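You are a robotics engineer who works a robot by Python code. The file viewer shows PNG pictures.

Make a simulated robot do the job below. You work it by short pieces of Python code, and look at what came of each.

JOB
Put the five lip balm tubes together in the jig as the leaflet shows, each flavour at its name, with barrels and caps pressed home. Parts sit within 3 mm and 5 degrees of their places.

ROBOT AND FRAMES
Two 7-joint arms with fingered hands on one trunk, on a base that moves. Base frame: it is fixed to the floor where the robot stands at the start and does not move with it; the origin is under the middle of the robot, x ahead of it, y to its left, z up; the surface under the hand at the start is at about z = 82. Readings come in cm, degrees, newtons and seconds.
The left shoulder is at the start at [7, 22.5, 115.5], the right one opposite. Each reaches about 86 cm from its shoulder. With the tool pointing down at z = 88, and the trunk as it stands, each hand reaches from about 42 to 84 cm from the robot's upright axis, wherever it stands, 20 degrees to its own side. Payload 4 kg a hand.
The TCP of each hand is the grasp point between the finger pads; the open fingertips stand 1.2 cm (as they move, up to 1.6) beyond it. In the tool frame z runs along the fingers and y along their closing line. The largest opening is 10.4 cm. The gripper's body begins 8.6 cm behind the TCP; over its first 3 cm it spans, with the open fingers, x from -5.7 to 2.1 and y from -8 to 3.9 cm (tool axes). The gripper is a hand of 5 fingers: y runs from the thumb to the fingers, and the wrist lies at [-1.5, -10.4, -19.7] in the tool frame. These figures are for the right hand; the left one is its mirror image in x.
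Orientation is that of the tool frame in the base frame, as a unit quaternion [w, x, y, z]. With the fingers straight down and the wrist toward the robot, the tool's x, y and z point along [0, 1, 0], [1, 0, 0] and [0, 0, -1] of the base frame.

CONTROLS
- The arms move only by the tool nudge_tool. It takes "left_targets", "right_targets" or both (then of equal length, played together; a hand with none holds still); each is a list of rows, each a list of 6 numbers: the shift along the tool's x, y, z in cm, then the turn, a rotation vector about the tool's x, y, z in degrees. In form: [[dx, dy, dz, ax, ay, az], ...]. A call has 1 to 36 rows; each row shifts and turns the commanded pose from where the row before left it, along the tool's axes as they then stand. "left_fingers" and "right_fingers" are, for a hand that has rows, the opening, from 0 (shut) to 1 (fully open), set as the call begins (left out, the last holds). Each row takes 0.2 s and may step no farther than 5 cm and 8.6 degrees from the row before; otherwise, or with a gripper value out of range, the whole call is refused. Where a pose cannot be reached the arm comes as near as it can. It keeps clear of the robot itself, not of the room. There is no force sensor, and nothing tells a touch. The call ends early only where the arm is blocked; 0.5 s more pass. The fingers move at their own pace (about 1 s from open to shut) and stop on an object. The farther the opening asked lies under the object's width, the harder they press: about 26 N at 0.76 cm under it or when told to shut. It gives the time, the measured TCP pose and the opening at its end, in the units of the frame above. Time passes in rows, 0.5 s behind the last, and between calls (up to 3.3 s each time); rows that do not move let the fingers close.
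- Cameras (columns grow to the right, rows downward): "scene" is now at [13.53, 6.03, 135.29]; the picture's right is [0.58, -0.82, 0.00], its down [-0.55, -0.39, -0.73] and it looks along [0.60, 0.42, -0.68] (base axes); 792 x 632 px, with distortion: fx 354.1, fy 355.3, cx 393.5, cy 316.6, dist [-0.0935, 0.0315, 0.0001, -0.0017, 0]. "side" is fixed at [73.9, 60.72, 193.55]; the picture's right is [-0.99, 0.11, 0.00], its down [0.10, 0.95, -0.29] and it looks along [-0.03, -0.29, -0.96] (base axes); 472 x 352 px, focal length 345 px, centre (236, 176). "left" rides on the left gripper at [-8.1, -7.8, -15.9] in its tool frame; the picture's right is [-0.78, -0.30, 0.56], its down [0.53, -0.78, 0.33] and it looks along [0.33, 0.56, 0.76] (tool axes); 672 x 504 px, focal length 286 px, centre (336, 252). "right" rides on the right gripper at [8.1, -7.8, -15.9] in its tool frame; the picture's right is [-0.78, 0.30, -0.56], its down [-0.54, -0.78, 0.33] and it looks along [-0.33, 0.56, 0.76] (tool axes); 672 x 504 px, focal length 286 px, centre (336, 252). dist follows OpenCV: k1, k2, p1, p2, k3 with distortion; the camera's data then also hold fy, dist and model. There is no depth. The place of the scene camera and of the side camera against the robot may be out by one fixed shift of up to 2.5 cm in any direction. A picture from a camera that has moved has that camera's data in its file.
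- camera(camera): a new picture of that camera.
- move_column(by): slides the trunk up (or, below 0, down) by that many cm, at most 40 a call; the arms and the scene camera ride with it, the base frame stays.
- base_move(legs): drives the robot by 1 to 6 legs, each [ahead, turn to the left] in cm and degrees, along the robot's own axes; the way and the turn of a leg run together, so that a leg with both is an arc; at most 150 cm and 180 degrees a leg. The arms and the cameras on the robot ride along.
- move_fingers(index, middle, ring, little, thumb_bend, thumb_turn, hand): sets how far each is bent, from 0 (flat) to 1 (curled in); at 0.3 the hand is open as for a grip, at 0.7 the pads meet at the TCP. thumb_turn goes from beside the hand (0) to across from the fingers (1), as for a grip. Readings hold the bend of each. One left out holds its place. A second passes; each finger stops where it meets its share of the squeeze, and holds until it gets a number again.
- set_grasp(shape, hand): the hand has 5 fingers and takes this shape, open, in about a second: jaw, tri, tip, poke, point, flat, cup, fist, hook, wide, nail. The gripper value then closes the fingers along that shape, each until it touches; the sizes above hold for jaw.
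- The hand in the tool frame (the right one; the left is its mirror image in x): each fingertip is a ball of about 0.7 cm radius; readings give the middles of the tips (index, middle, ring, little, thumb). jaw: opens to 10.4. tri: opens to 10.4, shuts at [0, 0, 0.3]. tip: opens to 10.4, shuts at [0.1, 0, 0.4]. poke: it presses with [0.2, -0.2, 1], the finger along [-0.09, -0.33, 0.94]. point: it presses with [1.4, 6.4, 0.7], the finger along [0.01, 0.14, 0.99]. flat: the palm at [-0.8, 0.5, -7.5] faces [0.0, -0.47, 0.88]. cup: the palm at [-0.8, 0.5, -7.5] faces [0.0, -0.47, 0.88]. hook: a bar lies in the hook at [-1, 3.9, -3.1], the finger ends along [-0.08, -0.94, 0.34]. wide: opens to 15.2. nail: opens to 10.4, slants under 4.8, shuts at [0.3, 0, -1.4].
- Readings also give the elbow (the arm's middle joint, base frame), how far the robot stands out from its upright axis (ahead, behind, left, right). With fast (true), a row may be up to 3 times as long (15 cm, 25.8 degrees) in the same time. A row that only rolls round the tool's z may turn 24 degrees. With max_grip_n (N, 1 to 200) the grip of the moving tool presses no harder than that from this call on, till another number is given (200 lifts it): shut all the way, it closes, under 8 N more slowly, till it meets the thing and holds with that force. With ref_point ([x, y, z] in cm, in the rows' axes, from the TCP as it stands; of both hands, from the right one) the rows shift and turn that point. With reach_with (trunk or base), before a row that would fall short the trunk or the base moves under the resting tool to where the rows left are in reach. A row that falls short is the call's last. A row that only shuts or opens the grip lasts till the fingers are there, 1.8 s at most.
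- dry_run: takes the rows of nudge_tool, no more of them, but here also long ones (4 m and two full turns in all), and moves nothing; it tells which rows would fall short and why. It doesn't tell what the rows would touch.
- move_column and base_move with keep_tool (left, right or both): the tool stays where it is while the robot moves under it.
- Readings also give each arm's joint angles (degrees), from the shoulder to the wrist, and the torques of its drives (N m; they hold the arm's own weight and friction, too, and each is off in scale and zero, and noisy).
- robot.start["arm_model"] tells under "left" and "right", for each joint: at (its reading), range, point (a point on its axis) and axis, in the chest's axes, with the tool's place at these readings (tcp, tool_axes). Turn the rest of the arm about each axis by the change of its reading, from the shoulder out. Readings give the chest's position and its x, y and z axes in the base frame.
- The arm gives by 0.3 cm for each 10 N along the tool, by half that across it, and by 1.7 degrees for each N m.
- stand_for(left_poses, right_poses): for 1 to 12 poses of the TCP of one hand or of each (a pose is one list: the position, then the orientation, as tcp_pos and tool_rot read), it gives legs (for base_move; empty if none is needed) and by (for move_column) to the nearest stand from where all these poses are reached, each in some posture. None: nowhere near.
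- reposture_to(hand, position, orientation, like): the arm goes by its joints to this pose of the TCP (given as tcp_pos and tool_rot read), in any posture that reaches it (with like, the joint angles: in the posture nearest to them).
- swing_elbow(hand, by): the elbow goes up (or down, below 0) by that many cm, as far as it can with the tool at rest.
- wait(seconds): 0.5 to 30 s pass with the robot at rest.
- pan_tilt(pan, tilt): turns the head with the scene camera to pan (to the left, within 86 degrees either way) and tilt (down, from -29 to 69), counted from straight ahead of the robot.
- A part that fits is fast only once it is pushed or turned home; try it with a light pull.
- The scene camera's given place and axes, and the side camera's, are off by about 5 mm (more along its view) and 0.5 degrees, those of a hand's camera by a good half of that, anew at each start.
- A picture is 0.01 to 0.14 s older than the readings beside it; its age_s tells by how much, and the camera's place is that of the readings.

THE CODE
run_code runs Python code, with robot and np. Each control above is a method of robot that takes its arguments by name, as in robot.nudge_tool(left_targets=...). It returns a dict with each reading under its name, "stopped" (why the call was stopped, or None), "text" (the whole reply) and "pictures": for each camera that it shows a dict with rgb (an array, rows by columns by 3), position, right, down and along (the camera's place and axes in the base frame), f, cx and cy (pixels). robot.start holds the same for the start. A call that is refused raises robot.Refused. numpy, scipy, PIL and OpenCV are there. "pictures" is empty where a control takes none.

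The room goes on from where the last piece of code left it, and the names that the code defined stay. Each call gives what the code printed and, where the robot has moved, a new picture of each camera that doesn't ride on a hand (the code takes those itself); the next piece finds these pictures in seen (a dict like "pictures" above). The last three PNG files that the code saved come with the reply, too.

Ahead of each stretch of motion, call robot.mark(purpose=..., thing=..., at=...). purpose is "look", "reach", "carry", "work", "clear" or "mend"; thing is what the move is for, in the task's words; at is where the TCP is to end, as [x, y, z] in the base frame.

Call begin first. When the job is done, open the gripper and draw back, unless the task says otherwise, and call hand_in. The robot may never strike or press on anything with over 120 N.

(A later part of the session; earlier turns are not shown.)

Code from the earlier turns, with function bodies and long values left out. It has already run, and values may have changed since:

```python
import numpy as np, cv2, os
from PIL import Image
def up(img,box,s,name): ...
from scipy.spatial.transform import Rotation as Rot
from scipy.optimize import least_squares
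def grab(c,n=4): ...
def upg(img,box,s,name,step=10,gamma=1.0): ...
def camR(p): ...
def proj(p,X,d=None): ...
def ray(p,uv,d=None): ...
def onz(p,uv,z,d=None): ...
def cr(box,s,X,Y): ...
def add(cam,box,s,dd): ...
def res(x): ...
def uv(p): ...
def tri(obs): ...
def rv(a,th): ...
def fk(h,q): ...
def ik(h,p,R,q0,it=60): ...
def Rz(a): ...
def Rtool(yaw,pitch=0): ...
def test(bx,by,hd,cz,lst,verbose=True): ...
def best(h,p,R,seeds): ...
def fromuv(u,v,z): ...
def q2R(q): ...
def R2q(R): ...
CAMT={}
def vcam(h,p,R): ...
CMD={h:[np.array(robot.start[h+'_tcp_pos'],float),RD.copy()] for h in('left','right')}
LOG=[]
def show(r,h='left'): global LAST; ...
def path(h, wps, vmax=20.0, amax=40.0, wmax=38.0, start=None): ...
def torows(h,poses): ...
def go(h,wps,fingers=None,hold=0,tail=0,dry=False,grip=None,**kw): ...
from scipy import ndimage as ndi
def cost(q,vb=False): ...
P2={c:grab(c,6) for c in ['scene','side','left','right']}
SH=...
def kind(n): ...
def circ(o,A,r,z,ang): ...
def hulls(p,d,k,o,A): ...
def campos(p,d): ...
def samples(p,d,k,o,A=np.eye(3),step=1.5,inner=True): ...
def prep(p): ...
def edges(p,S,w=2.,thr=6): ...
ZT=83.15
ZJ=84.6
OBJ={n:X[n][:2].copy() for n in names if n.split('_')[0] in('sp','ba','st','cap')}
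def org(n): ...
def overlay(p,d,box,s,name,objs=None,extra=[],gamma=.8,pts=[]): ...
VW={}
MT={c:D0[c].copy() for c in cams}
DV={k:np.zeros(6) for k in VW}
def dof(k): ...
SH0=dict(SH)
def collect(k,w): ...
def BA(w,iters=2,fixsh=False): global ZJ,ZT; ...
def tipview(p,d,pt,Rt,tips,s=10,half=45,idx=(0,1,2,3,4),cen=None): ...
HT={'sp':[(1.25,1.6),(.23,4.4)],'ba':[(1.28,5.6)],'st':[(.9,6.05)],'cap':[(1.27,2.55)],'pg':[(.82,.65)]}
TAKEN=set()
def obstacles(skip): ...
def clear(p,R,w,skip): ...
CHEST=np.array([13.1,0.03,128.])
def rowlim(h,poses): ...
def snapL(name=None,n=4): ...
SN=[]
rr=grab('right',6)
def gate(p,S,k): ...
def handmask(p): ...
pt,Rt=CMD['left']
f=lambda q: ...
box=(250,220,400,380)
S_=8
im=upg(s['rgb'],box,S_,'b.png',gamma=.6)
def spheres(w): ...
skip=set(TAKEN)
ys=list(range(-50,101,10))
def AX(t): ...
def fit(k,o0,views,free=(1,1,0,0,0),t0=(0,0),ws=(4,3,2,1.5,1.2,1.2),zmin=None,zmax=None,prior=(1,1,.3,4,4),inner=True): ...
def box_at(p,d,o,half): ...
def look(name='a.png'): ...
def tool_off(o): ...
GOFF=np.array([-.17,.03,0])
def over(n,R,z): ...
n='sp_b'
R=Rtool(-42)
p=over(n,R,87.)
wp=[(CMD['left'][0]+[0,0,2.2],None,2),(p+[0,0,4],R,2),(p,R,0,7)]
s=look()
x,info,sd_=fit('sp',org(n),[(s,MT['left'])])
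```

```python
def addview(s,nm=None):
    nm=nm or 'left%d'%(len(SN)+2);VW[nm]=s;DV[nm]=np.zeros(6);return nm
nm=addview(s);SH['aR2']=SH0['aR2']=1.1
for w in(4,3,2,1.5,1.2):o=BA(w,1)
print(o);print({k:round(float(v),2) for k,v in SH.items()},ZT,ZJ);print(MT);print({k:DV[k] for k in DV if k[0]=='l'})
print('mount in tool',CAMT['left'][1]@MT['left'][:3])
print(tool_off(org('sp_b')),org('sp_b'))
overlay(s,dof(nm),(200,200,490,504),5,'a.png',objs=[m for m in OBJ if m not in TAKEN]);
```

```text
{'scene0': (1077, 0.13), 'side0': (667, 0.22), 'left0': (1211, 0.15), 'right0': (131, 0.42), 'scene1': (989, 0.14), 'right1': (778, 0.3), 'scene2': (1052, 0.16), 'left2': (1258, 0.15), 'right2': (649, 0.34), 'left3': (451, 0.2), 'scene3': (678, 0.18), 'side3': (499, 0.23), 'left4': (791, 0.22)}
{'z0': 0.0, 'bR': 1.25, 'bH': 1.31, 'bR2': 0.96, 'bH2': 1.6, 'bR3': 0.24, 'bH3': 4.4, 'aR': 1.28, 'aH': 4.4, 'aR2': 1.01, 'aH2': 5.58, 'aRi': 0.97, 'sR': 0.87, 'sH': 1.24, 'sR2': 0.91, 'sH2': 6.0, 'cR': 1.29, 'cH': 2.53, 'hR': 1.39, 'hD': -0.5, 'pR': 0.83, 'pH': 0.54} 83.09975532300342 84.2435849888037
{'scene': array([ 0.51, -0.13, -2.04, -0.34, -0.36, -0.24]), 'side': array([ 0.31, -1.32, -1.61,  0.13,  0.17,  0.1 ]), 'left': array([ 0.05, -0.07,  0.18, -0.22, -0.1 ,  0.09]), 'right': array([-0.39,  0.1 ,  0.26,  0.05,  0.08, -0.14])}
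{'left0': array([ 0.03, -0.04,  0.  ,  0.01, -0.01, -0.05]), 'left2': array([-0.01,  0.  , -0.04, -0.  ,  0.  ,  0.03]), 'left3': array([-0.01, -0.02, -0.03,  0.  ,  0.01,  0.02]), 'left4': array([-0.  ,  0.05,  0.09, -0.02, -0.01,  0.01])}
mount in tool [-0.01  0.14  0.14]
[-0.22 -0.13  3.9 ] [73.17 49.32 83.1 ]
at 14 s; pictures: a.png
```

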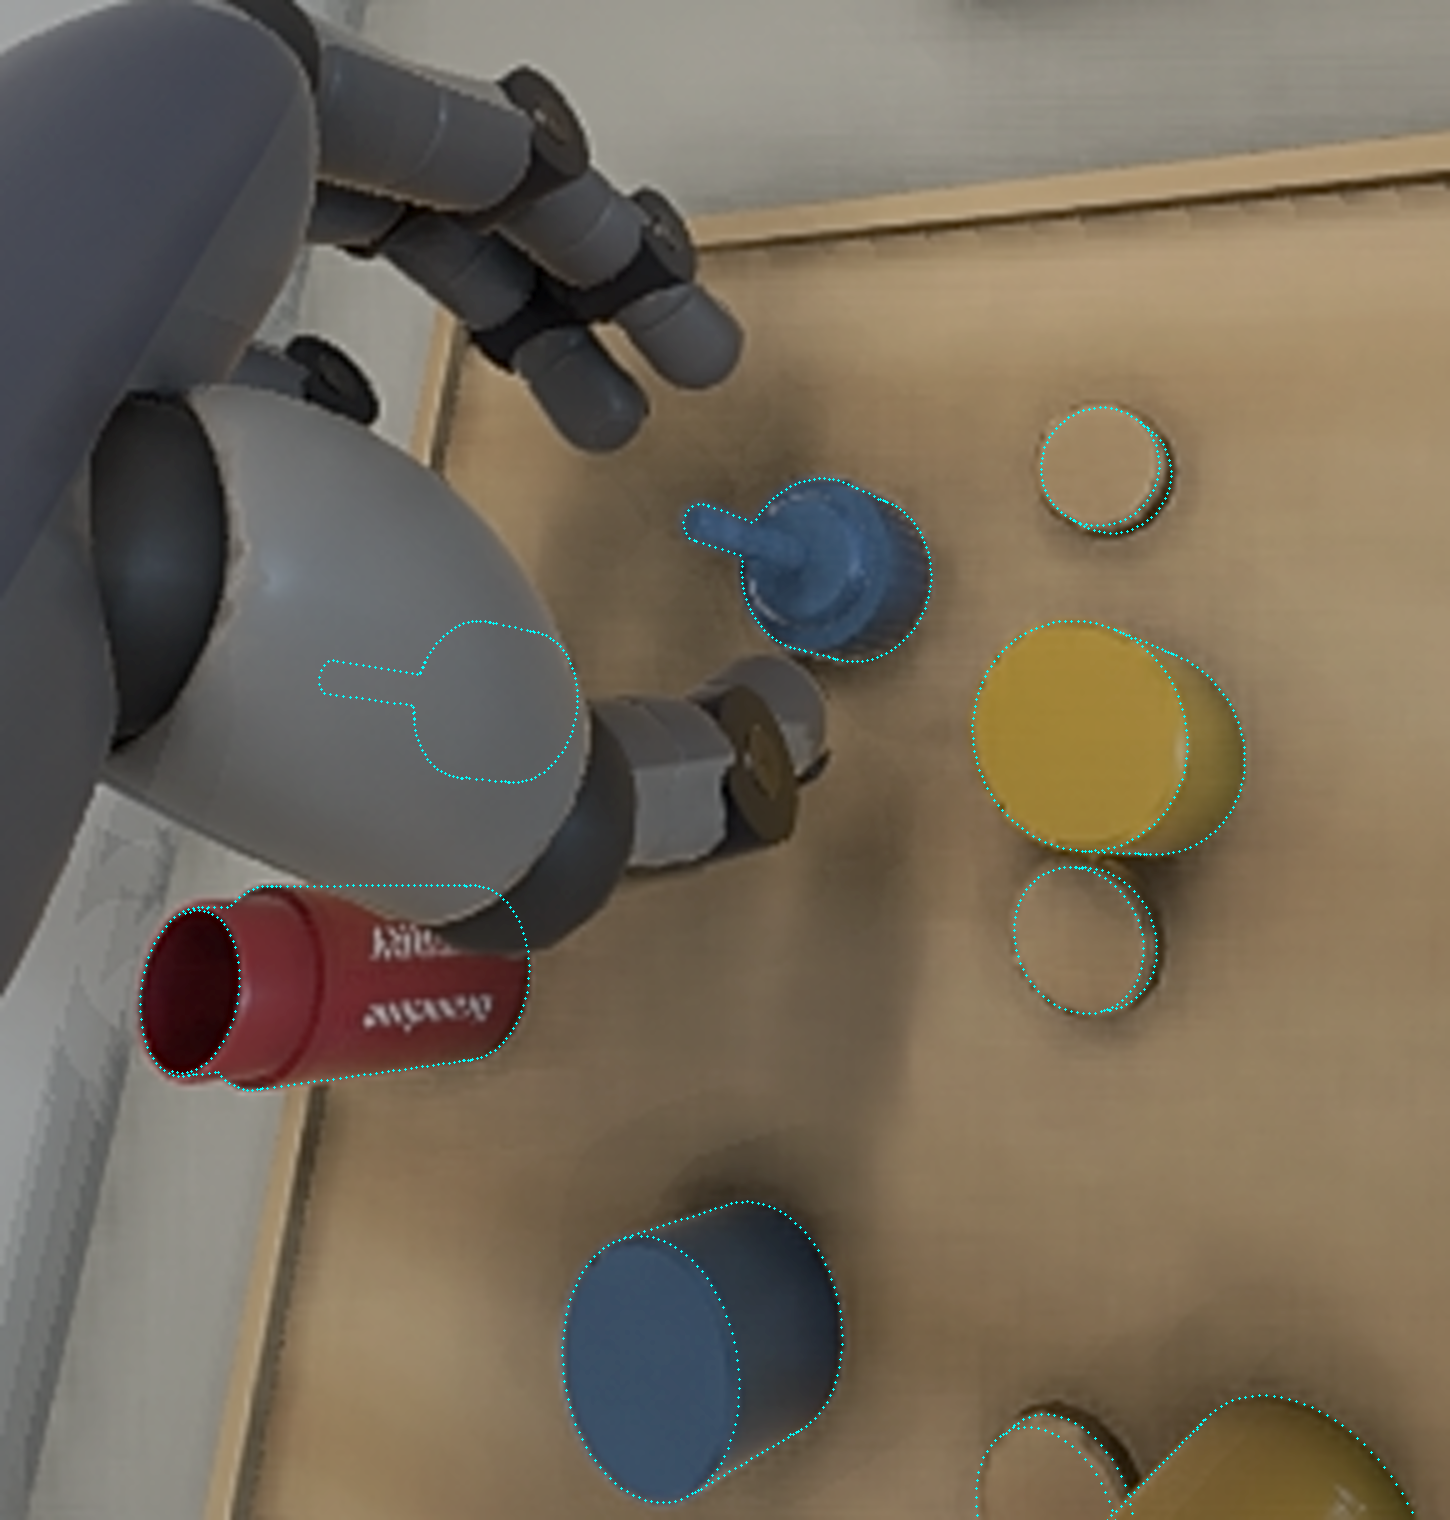

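```python
GOFF=np.array([-.12,0,0])
p=over('sp_b',R,84.0)
r=go('left',[(p+[0,0,1.5],R,1,6),(p,R,0,2.5)],amax=20)
print(r['left_fingertips'],r['left_joint torques'],LOG[-2][3]['left_joint torques'])
s=look();x,info,sd_=fit('sp',org(n),[(s,MT['left'])]);print(x,info,sd_,tool_off(x[:3]))
overlay(s,MT['left'],(260,230,420,390),8,'a.png',objs=[],extra=[('sp',x[:3],np.eye(3))]);
```

```text
t 15.9 stopped None | pos [73.37 49.44 84.23] meas-cmd [0.12 0.03 0.23] rot [-0.31 -0.14  0.01] w 3.85
   q [47.3, 37.5, -11.7, 26.6, 72.0, -69.6, -81.4] elbow [40.96, 42.22, 111.57] chest [13.14, 0.03, 128.05]
[[-0.98, 2.45, 0.39], [0.91, 2.49, 0.29], [2.52, -0.72, -5.45], [3.53, -0.77, -6.14], [0.0, -2.71, 0.31]] [15.84, 8.08, 1.88, 4.79, 0.54, 0.12, 0.02] [15.66, 8.97, 2.76, 4.63, 0.6, 0.28, -0.05]
cam in cmd frame [ -7.93  -7.99 -15.97] rot [-0.27  0.09 -0.01]
[73.12 49.27 83.1   0.    0.  ] [(181, 0.13)] [0.01 0.01] [-0.19 -0.    0.9 ]
at 16 s; pictures: scene, side, a.png
```

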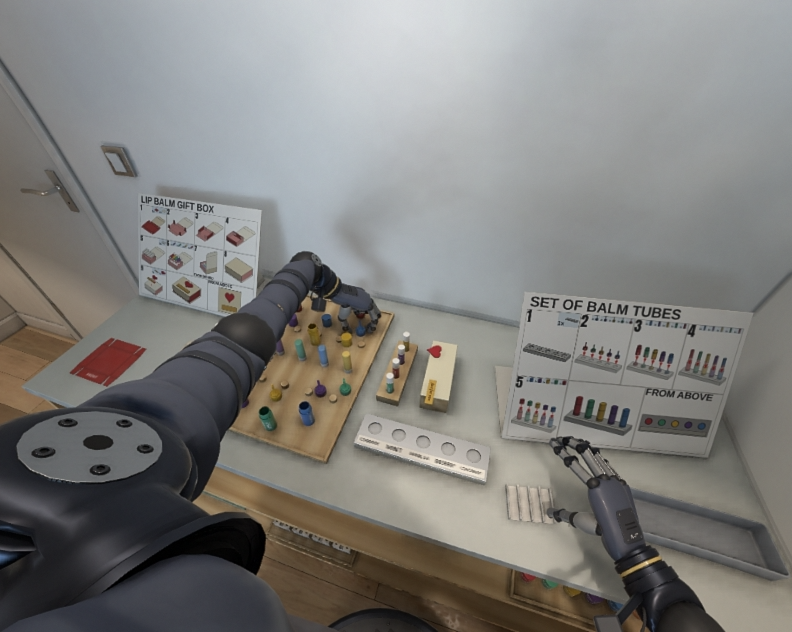

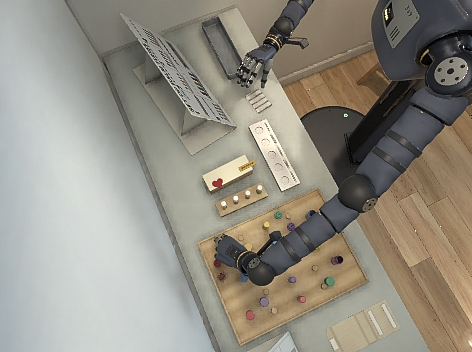

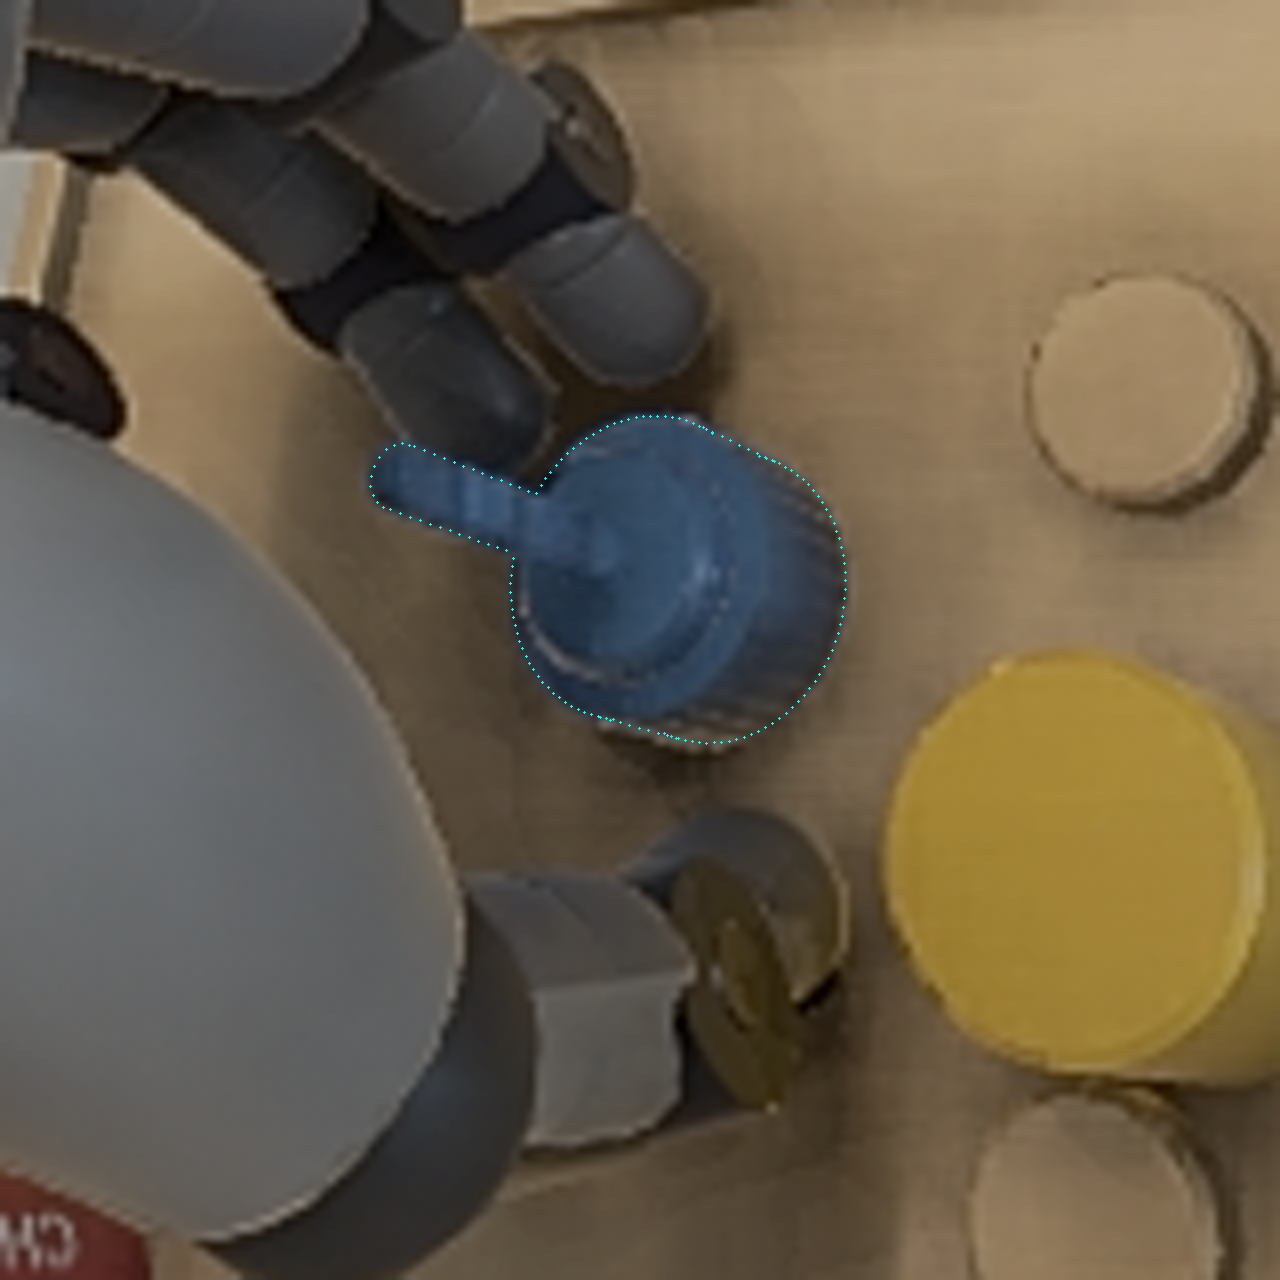

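```python
p=CMD['left'][0]+R@[-.05,0,.15]
r=go('left',[(p,R)],fingers=0,grip=12,tail=4)
print(r['left_fingertips'],r['left_bend'],r['left_joint torques'])
s=look();x,info,sd_=fit('sp',x[:3],[(s,MT['left'])],free=(1,1,0,1,1));print(x,info,sd_,tool_off(x[:3]))
overlay(s,MT['left'],(260,230,420,390),8,'a.png',objs=[],extra=[('sp',x[:3],AX(x[3:]))]);
```

```text
t 17.4 stopped None | pos [73.25 49.42 84.  ] meas-cmd [0.04 0.05 0.15] rot [-0.09  0.21 -0.1 ] w 1.91
   q [46.7, 37.6, -11.7, 27.4, 71.9, -69.6, -80.9] elbow [40.59, 42.22, 111.22] chest [13.09, 0.02, 128.05]
[[-0.91, 1.47, 0.38], [0.91, 1.46, 0.43], [2.43, -0.69, -5.73], [3.69, -0.74, -6.36], [0.06, -1.87, 0.32]] [0.64, 0.65, 0.96, 0.97, 0.61, 1.0] [14.68, 6.95, 2.11, 4.14, 0.67, 0.23, -0.07]
cam in cmd frame [ -7.87  -8.01 -16.1 ] rot [-0.11  0.16 -0.09]
[73.08 49.72 83.1  12.25  0.78] [(102, 0.24)] [0.04 0.02 1.31 3.49] [ 0.18 -0.33  0.75]
at 17 s; pictures: scene, side, a.png
```

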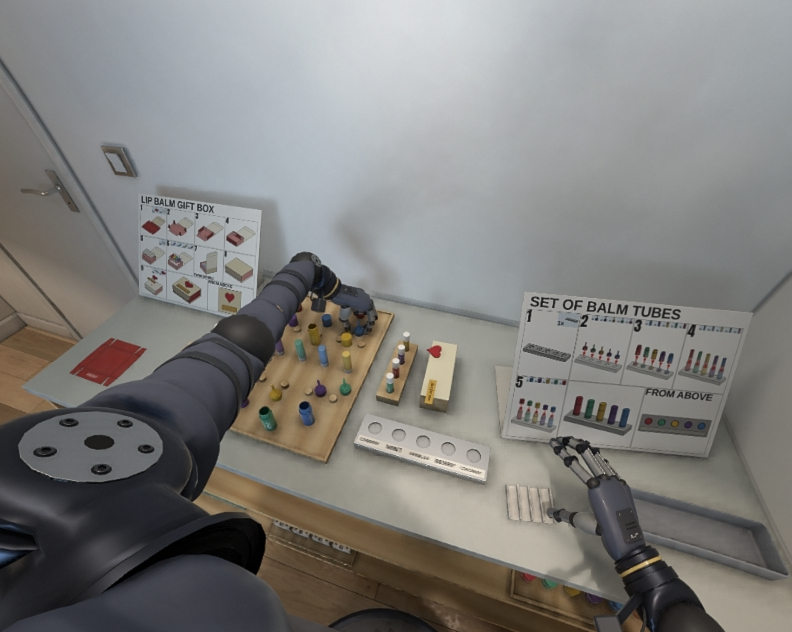

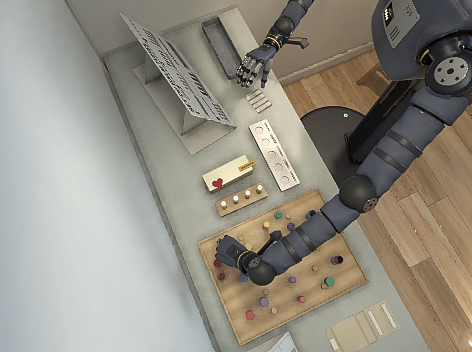

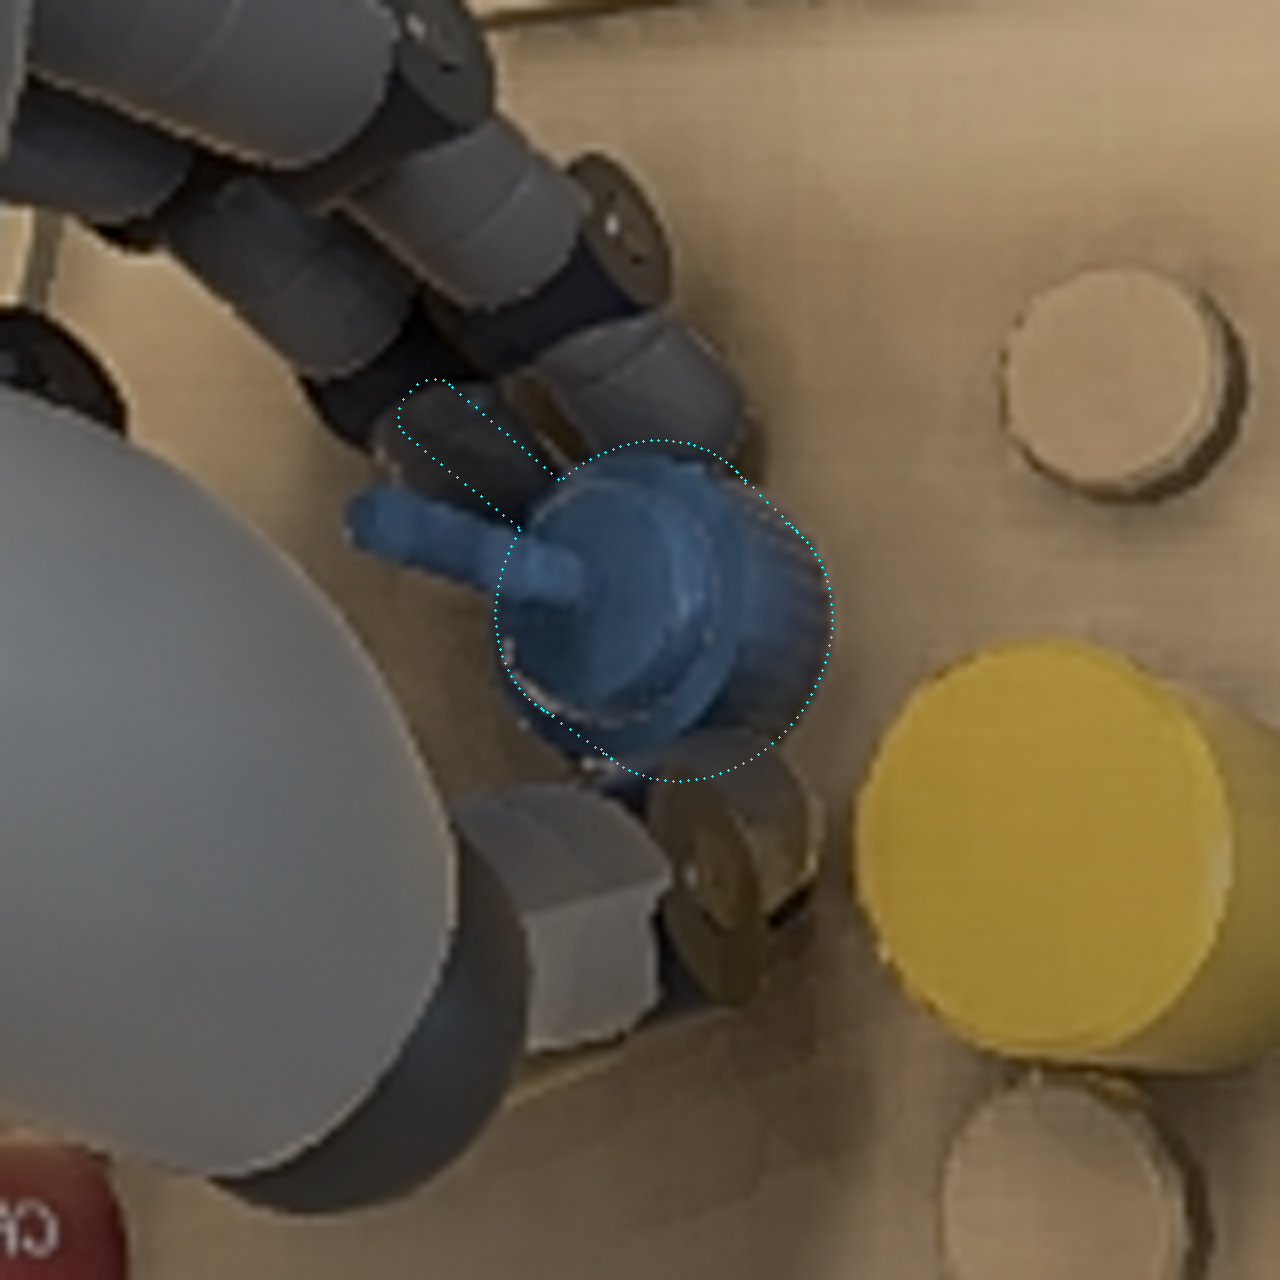

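```python
def updCT():
    global CT
    L=[(VW[k],dof(k)) for k in VW if 'cmd' in VW[k]]
    ps=[p['cmd'][1].T@(campos(p,d)-p['cmd'][0]) for p,d in L];Rs=[p['cmd'][1].T@camR(p)@Rot.from_rotvec(np.radians(d[3:])).as_matrix() for p,d in L]
    CT=(np.mean(ps,0),Rot.from_matrix(Rs).mean().as_matrix());print('CT',CT[0],np.array(ps))
updCT()
def rigid(s,pose=None):
    p,R=pose or s['cmd'];q=dict(s);c=R@CT[1];q.update(position=p+R@CT[0],right=c[:,0],down=c[:,1],along=c[:,2]);prep(s);q['F']=s['F'];return q
HUE={'r':355,'g':155,'y':46,'p':272,'b':212}
def partness(p,c):
    key='pn'+c
    if key not in p:
        hsv=cv2.cvtColor(cv2.GaussianBlur(p['rgb'].astype(np.float32)/255,(0,0),.7),cv2.COLOR_RGB2HSV)
        dh=np.abs((hsv[...,0]-HUE[c]+180)%360-180)
        if c=='y':m=np.clip((hsv[...,0]-39)/3,0,1)*(dh<20)*np.clip((hsv[...,1]-.3)/.15,0,1)
        else:m=np.clip((30-dh)/10,0,1)*np.clip((hsv[...,1]-.14)/.12,0,1)
        p[key]=m.astype(np.float32)
    return p[key]
def coarse(k,c,o,p,d,A=np.eye(3),rng_=14):
    H=hulls(p,d,k,o,A);m=np.zeros(p['rgb'].shape[:2],np.uint8)
    for h in H:cv2.fillPoly(m,[np.round(h*8).astype(np.int32)],1,shift=3)
    ring=cv2.dilate(m,np.ones((7,7)))-m;T=m.astype(np.float32)-ring;ys,xs=np.nonzero(T);y0,y1,x0,x1=ys.min(),ys.max()+1,xs.min(),xs.max()+1
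    Pn=np.pad(partness(p,c),rng_);sc=cv2.matchTemplate(Pn[y0:y1+2*rng_,x0:x1+2*rng_],T[y0:y1,x0:x1],cv2.TM_CCORR)
    j,i=np.unravel_index(sc.argmax(),sc.shape);mid=o+A[:,2]*1.5
    return onz(p,proj(p,mid,d)[0]+[i-rng_,j-rng_],mid[2],d)-A[:,2]*1.5,sc.max()/m.sum()
def find(n,o,p,d=None,tilt=False,**kw):
    k=kind(n);o1,sc=coarse(k,n[-1],np.array(o,float),p,d)
    x,info,sd_=fit(k,o1,[(p,d)],ws=(2.5,2,1.5,1.2),**kw)
    if tilt:x,info,sd_=fit(k,x[:3],[(p,d)],free=(1,1,0,1,1),ws=(2,1.5,1.2),**kw)
    return x,info,round(float(sc),2)
g=rigid(s)
x,info,sc_=find('sp_b',org('sp_b'),g);print(x,info,sc_,tool_off(x[:3]))
x,info,sc_=find('sp_b',org('sp_b'),g,tilt=True);print(x,info,sc_,tool_off(x[:3]))
overlay(g,None,(260,230,420,390),6,'a.png',objs=[],extra=[('sp',x[:3],AX(x[3:]))]);
HOLD=tool_off(find('sp_b',org('sp_b'),g)[0][:3]);TAKEN.add('sp_b')
RJ=Rtool(-8);tgt=np.r_[OBJ['h4'],ZJ+.8]-RJ@HOLD
robot.mark(purpose='carry',thing='coconut base',at=[float(v) for v in tgt-[0,0,1]])
p0=CMD['left'][0]
wp=[(p0+[0,0,1.5],None,0,5),(np.r_[p0[:2],93.5],None,3,14),(np.r_[tgt[:2],93.5],RJ,4),(tgt+[0,0,1.5],RJ,0,14),(tgt,RJ,0,5)]
go('left',wp,dry=True)
```

```text
CT [ -8.05  -7.69 -15.85] [[ -8.09  -7.66 -15.8 ]
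 [ -8.02  -7.72 -15.9 ]]
[73.06 49.4  83.1   0.    0.  ] [(169, 0.24)] 0.81 [-0.08 -0.13  0.75]
[73.05 49.41 83.1   0.27  0.38] [(171, 0.22)] 0.81 [-0.07 -0.15  0.75]
20 every row is in reach
left fingertips at the last pose, as now bent (base frame): [[61.1, 9.1, 85.4], [61.3, 10.9, 85.4], [59.4, 12.8, 91.5], [59.5, 13.9, 92.2], [57.9, 10.5, 85.5]]
at 17 s; pictures: scene, side, a.png
```

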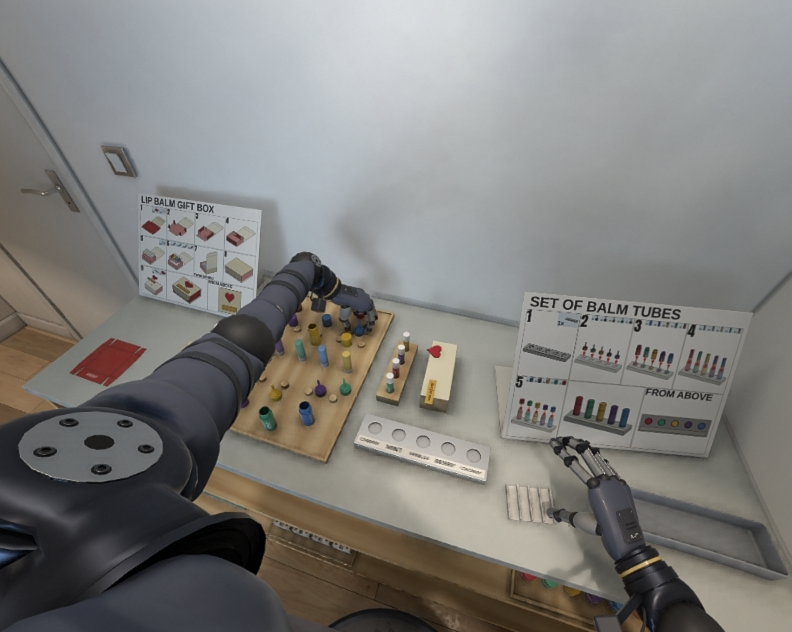

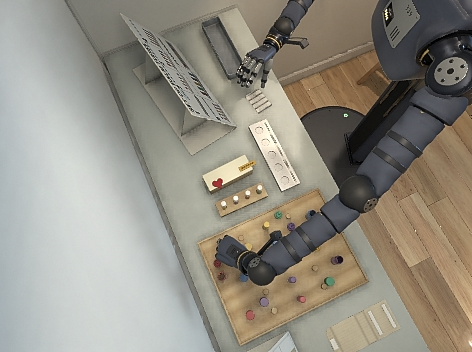

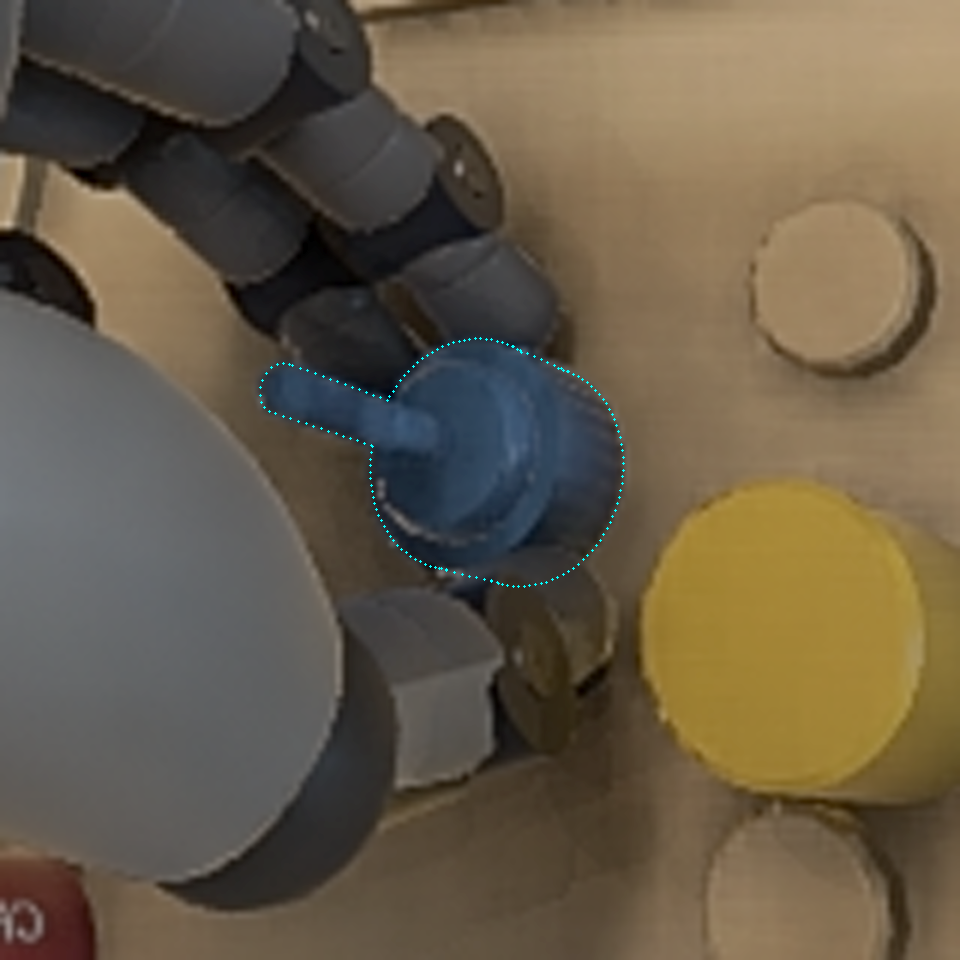

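```python
r=go('left',wp)
print(r['left_fingertips']);show(r,'right')
s=look();rr=grab('right',6);print(rr['position'],P2['right']['position'])
g=rigid(s);o=CMD['left'][0]+RJ@HOLD
x,info,sc_=find('sp_b',o,g,tilt=True);print(x,info,sc_,tool_off(x[:3]))
overlay(g,None,(200,200,500,504),4,'a.png',objs=['h2','h3','h4'],extra=[('sp',x[:3],AX(x[3:]))]);
RC=dict(P2['right']);RDF=dof('right2')
def rcam(rr):
    q=dict(rr);q.update({k:RC[k] for k in('position','right','down','along')});return q
overlay(rcam(rr),RDF,(110,200,270,340),8,'b.png',objs=['h2','h3','h4'],extra=[('sp',x[:3],AX(x[3:]))]);
```

```text
t 21.9 stopped None | pos [59.76 10.1  85.68] meas-cmd [ 0.06 -0.03 -0.11] rot [0.   0.   0.13] w 1.9
   q [8.7, 18.6, -34.0, 113.9, 2.0, -77.9, 31.3] elbow [26.47, 31.83, 97.22] chest [13.12, 0.02, 128.05]
[[-0.91, 1.47, 0.38], [0.89, 1.42, 0.3], [2.48, -0.4, -6.56], [3.61, -0.58, -6.96], [0.06, -1.87, 0.32]]
t 21.9 stopped None | pos [59.9  -3.42 91.59] meas-cmd [0.14 0.01 0.07] rot [ 0.07  0.1  -0.03] w 10.37
   q [14.4, 43.0, -54.7, 103.8, -150.4, -9.6, -157.5] elbow [27.27, -43.77, 103.97] chest [13.12, 0.02, 128.05]
cam in cmd frame [ -7.95  -7.92 -15.92] rot [0.09 0.02 0.08]
[ 43.53 -12.36  97.8 ] [ 43.51 -12.35  97.8 ]
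[59.58 10.07 85.04  0.22  1.18] [(38, 0.12)] 0.85 [-0.07 -0.11  0.75]
at 22 s; pictures: scene, side, a.png, b.png
```

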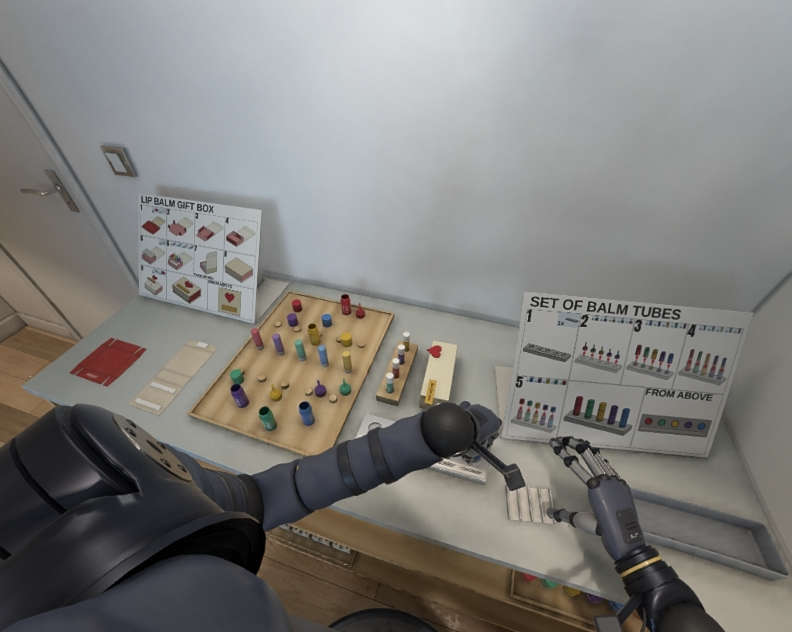

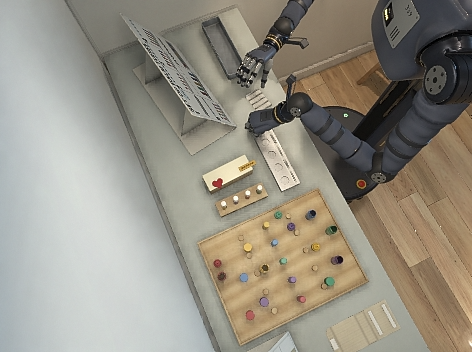

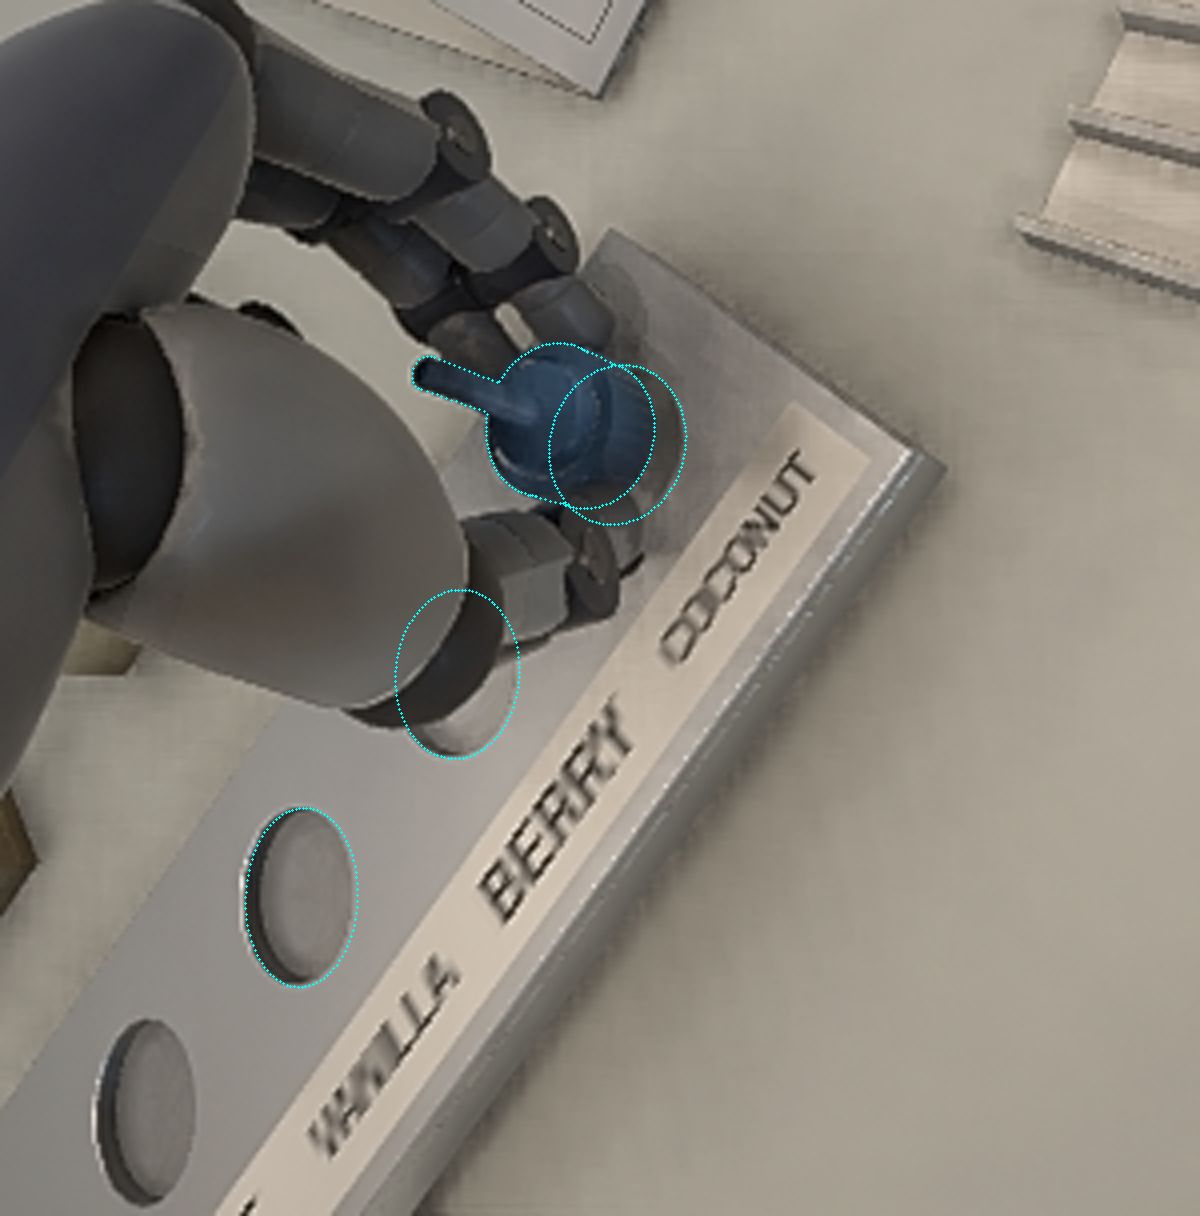

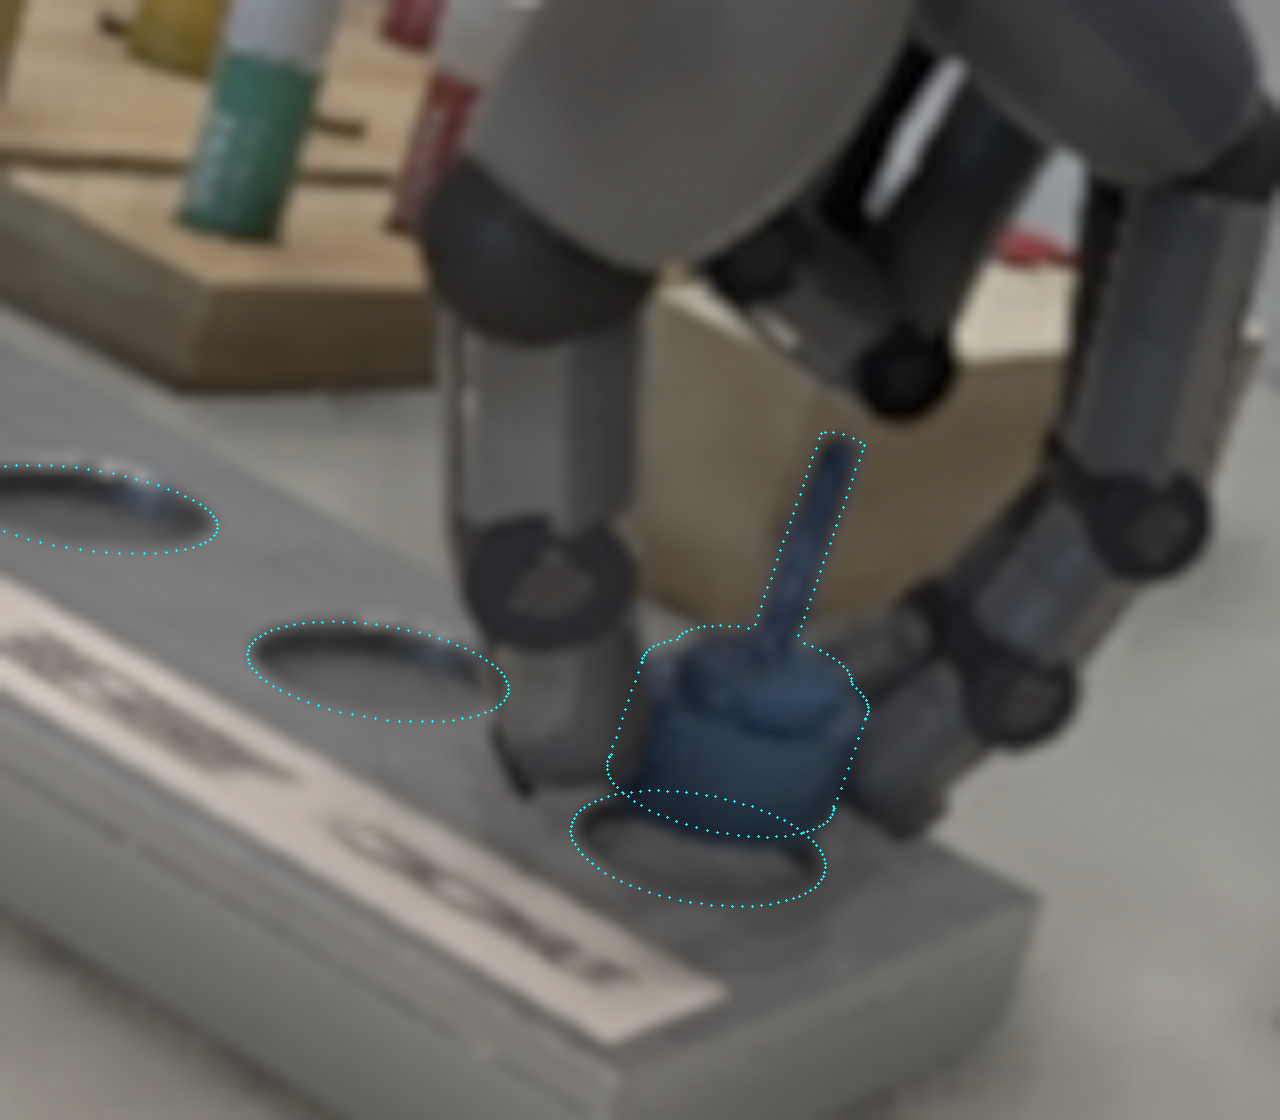

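```python
def fit(k,o0,views,free=(1,1,0,0,0),t0=(0,0),ws=(2.5,2,1.5,1.2),zmin=None,zmax=None,prior=(1,1,.3,4,4),inner=True,col=None,ret=False):
    x=np.r_[o0,t0].astype(float);x00=x.copy();fr=np.nonzero(free)[0];zz=lambda a:SH[a[1]]*(1-a[3])+SH[a[2]]*a[3]
    for w in ws:
        D=[]
        for p,d in views:
            S,H=samples(p,d,k,x[:3],AX(x[3:]),step=1.,inner=inner)
            S=[a for a in S if 3<=a[5][0]<p['rgb'].shape[1]-4 and 3<=a[5][1]<p['rgb'].shape[0]-4]
            if zmin is not None:S=[a for a in S if zz(a)>=zmin]
            if zmax is not None:S=[a for a in S if zz(a)<=zmax]
            E=edges(p,S,w)
            if col and E:
                Pn=partness(p,col);q=np.array([e[1] for e in E]);nn=np.array([e[0][6] for e in E]);sm=lambda z:ndi.map_coordinates(Pn,[z[:,1],z[:,0]],order=1,mode='nearest')
                pin=np.maximum(sm(q-1.5*nn),sm(q-2.5*nn));pout=sm(q+2.5*nn)
                E=[e for e,a,b in zip(E,pin,pout) if (a>.5 and b<.6 if e[0][7]>=0 else b>.5) or (k=='st' and zz(e[0])<.6 and p.get('cup'))]
            if E:D.append((p,d,np.array([[SH[e[0][0]]*np.cos(e[0][4]),SH[e[0][0]]*np.sin(e[0][4]),zz(e[0])] for e in E]),np.array([e[1] for e in E]),np.array([e[0][6] for e in E]),np.array([e[2] for e in E])))
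        def f(y,raw=False):
            xx=x.copy();xx[fr]=y[:len(fr)];r=[(np.sum((proj(p,xx[:3]+L@AX(xx[3:]).T,d)-q)*n_,1)-y[len(fr)+i])*(1 if raw else w_/.35) for i,(p,d,L,q,n_,w_) in enumerate(D)]
            return r if raw else np.r_[np.concatenate(r),((xx-x00)/prior)[fr],y[len(fr):]/.05]
        so=least_squares(f,np.r_[x[fr],np.zeros(len(D))],loss='cauchy',f_scale=1.5);x[fr]=so.x[:len(fr)]
    info=[(len(e),round(float(np.median(np.abs(e))),2)) for e in f(so.x,True)]
    global FITPTS;FITPTS=[d_[3] for d_ in D]
    return x,info,np.sqrt(np.diag(np.linalg.inv(so.jac.T@so.jac)))[:len(fr)]*2
def find(n,o,p,d=None,tilt=False,**kw):
    k=kind(n);o1,sc=coarse(k,n[-1],np.array(o,float),p,d)
    x,info,sd_=fit(k,o1,[(p,d)],col=n[-1],**kw)
    if tilt:x,info,sd_=fit(k,x[:3],[(p,d)],free=(1,1,0,1,1),ws=(2,1.5,1.2),col=n[-1],**kw)
    return x,info,round(float(sc),2)
x,info,sc_=find('sp_b',o,g);print('left only',x,info,org('h4'))
x2,info,sd_=fit('sp',x[:3],[(g,None),(rcam(rr),RDF)],free=(1,1,1,1,1),col='b');print('both',x2,info,sd_)
xr,info,sc_=find('sp_b',x2[:3],rcam(rr),RDF);print('right only',xr,info)
p=CMD['left'][0].copy();p[:2]+=OBJ['h4']-(x[:2]+x2[:2])/2;p[2]=84.92;print(p-CMD['left'][0])
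r=go('left',[(np.r_[p[:2],85.5],RJ,.2,3),(p,RJ,0,2)],amax=15)
s1=look();r1=grab('right',4)
robot.mark(purpose='clear',thing='coconut base',at=[float(p[0]),float(p[1]),90.])
r=go('left',[],fingers=.33,hold=1)
s2=look();r2=grab('right',4)
ims=[]
for s_,r_ in((s1,r1),(s2,r2)):
    g=rigid(s_);x,info,sc_=find('sp_b',np.r_[OBJ['h4'],84.],g);x2,info,sd_=fit('sp',x[:3],[(g,None),(rcam(r_),RDF)],free=(1,1,1,1,1),col='b');print('both',x2,info,sd_)
    ims.append(np.hstack([overlay(g,None,(290,255,400,365),7,'a.png',objs=['h4'],extra=[('sp',x2[:3],AX(x2[3:]))]),overlay(rcam(r_),RDF,(150,230,260,340),7,'a.png',objs=[],extra=[('sp',x2[:3],AX(x2[3:]))],gamma=.6)]))
Image.fromarray(np.vstack(ims)).save('a.png')
```

```text
left only [59.61 10.05 85.04  0.    0.  ] [(168, 0.31)] [59.55 10.08 84.24]
both [59.64 10.14 84.89  0.14  1.33] [(166, 0.17), (153, 0.39)] [0.02 0.02 0.03 0.35 0.42]
right only [59.65 10.08 84.89  0.    0.  ] [(158, 0.33)]
[-0.07 -0.02 -0.87]
t 22.6 stopped None | pos [59.64 10.14 85.31] meas-cmd [0.01 0.03 0.39] rot [-0.09 -0.08  0.13] w 1.9
   q [8.3, 18.7, -34.1, 113.2, 1.8, -76.6, 31.4] elbow [26.28, 31.98, 97.05] chest [13.06, -0.0, 127.98]
cam in cmd frame [ -7.79  -8.06 -16.22] rot [-0.04 -0.17  0.1 ]
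t 24.1 stopped None | pos [59.62 10.14 85.31] meas-cmd [-0.01  0.03  0.39] rot [-0.08  0.09  0.13] w 3.52
   q [8.3, 18.7, -34.0, 113.2, 2.0, -76.6, 31.3] elbow [26.28, 31.98, 97.05] chest [13.06, -0.01, 127.96]
cam in cmd frame [ -7.9   -7.97 -16.25] rot [-0.02 -0.06  0.06]
both [59.4   9.95 84.4   0.22  0.96] [(168, 0.22), (144, 0.53)] [0.02 0.02 0.03 0.41 0.54]
both [59.52  9.99 83.85  0.36 -0.4 ] [(172, 0.27), (120, 0.39)] [0.02 0.02 0.04 0.32 0.38]
at 24 s; pictures: scene, side, a.png
```

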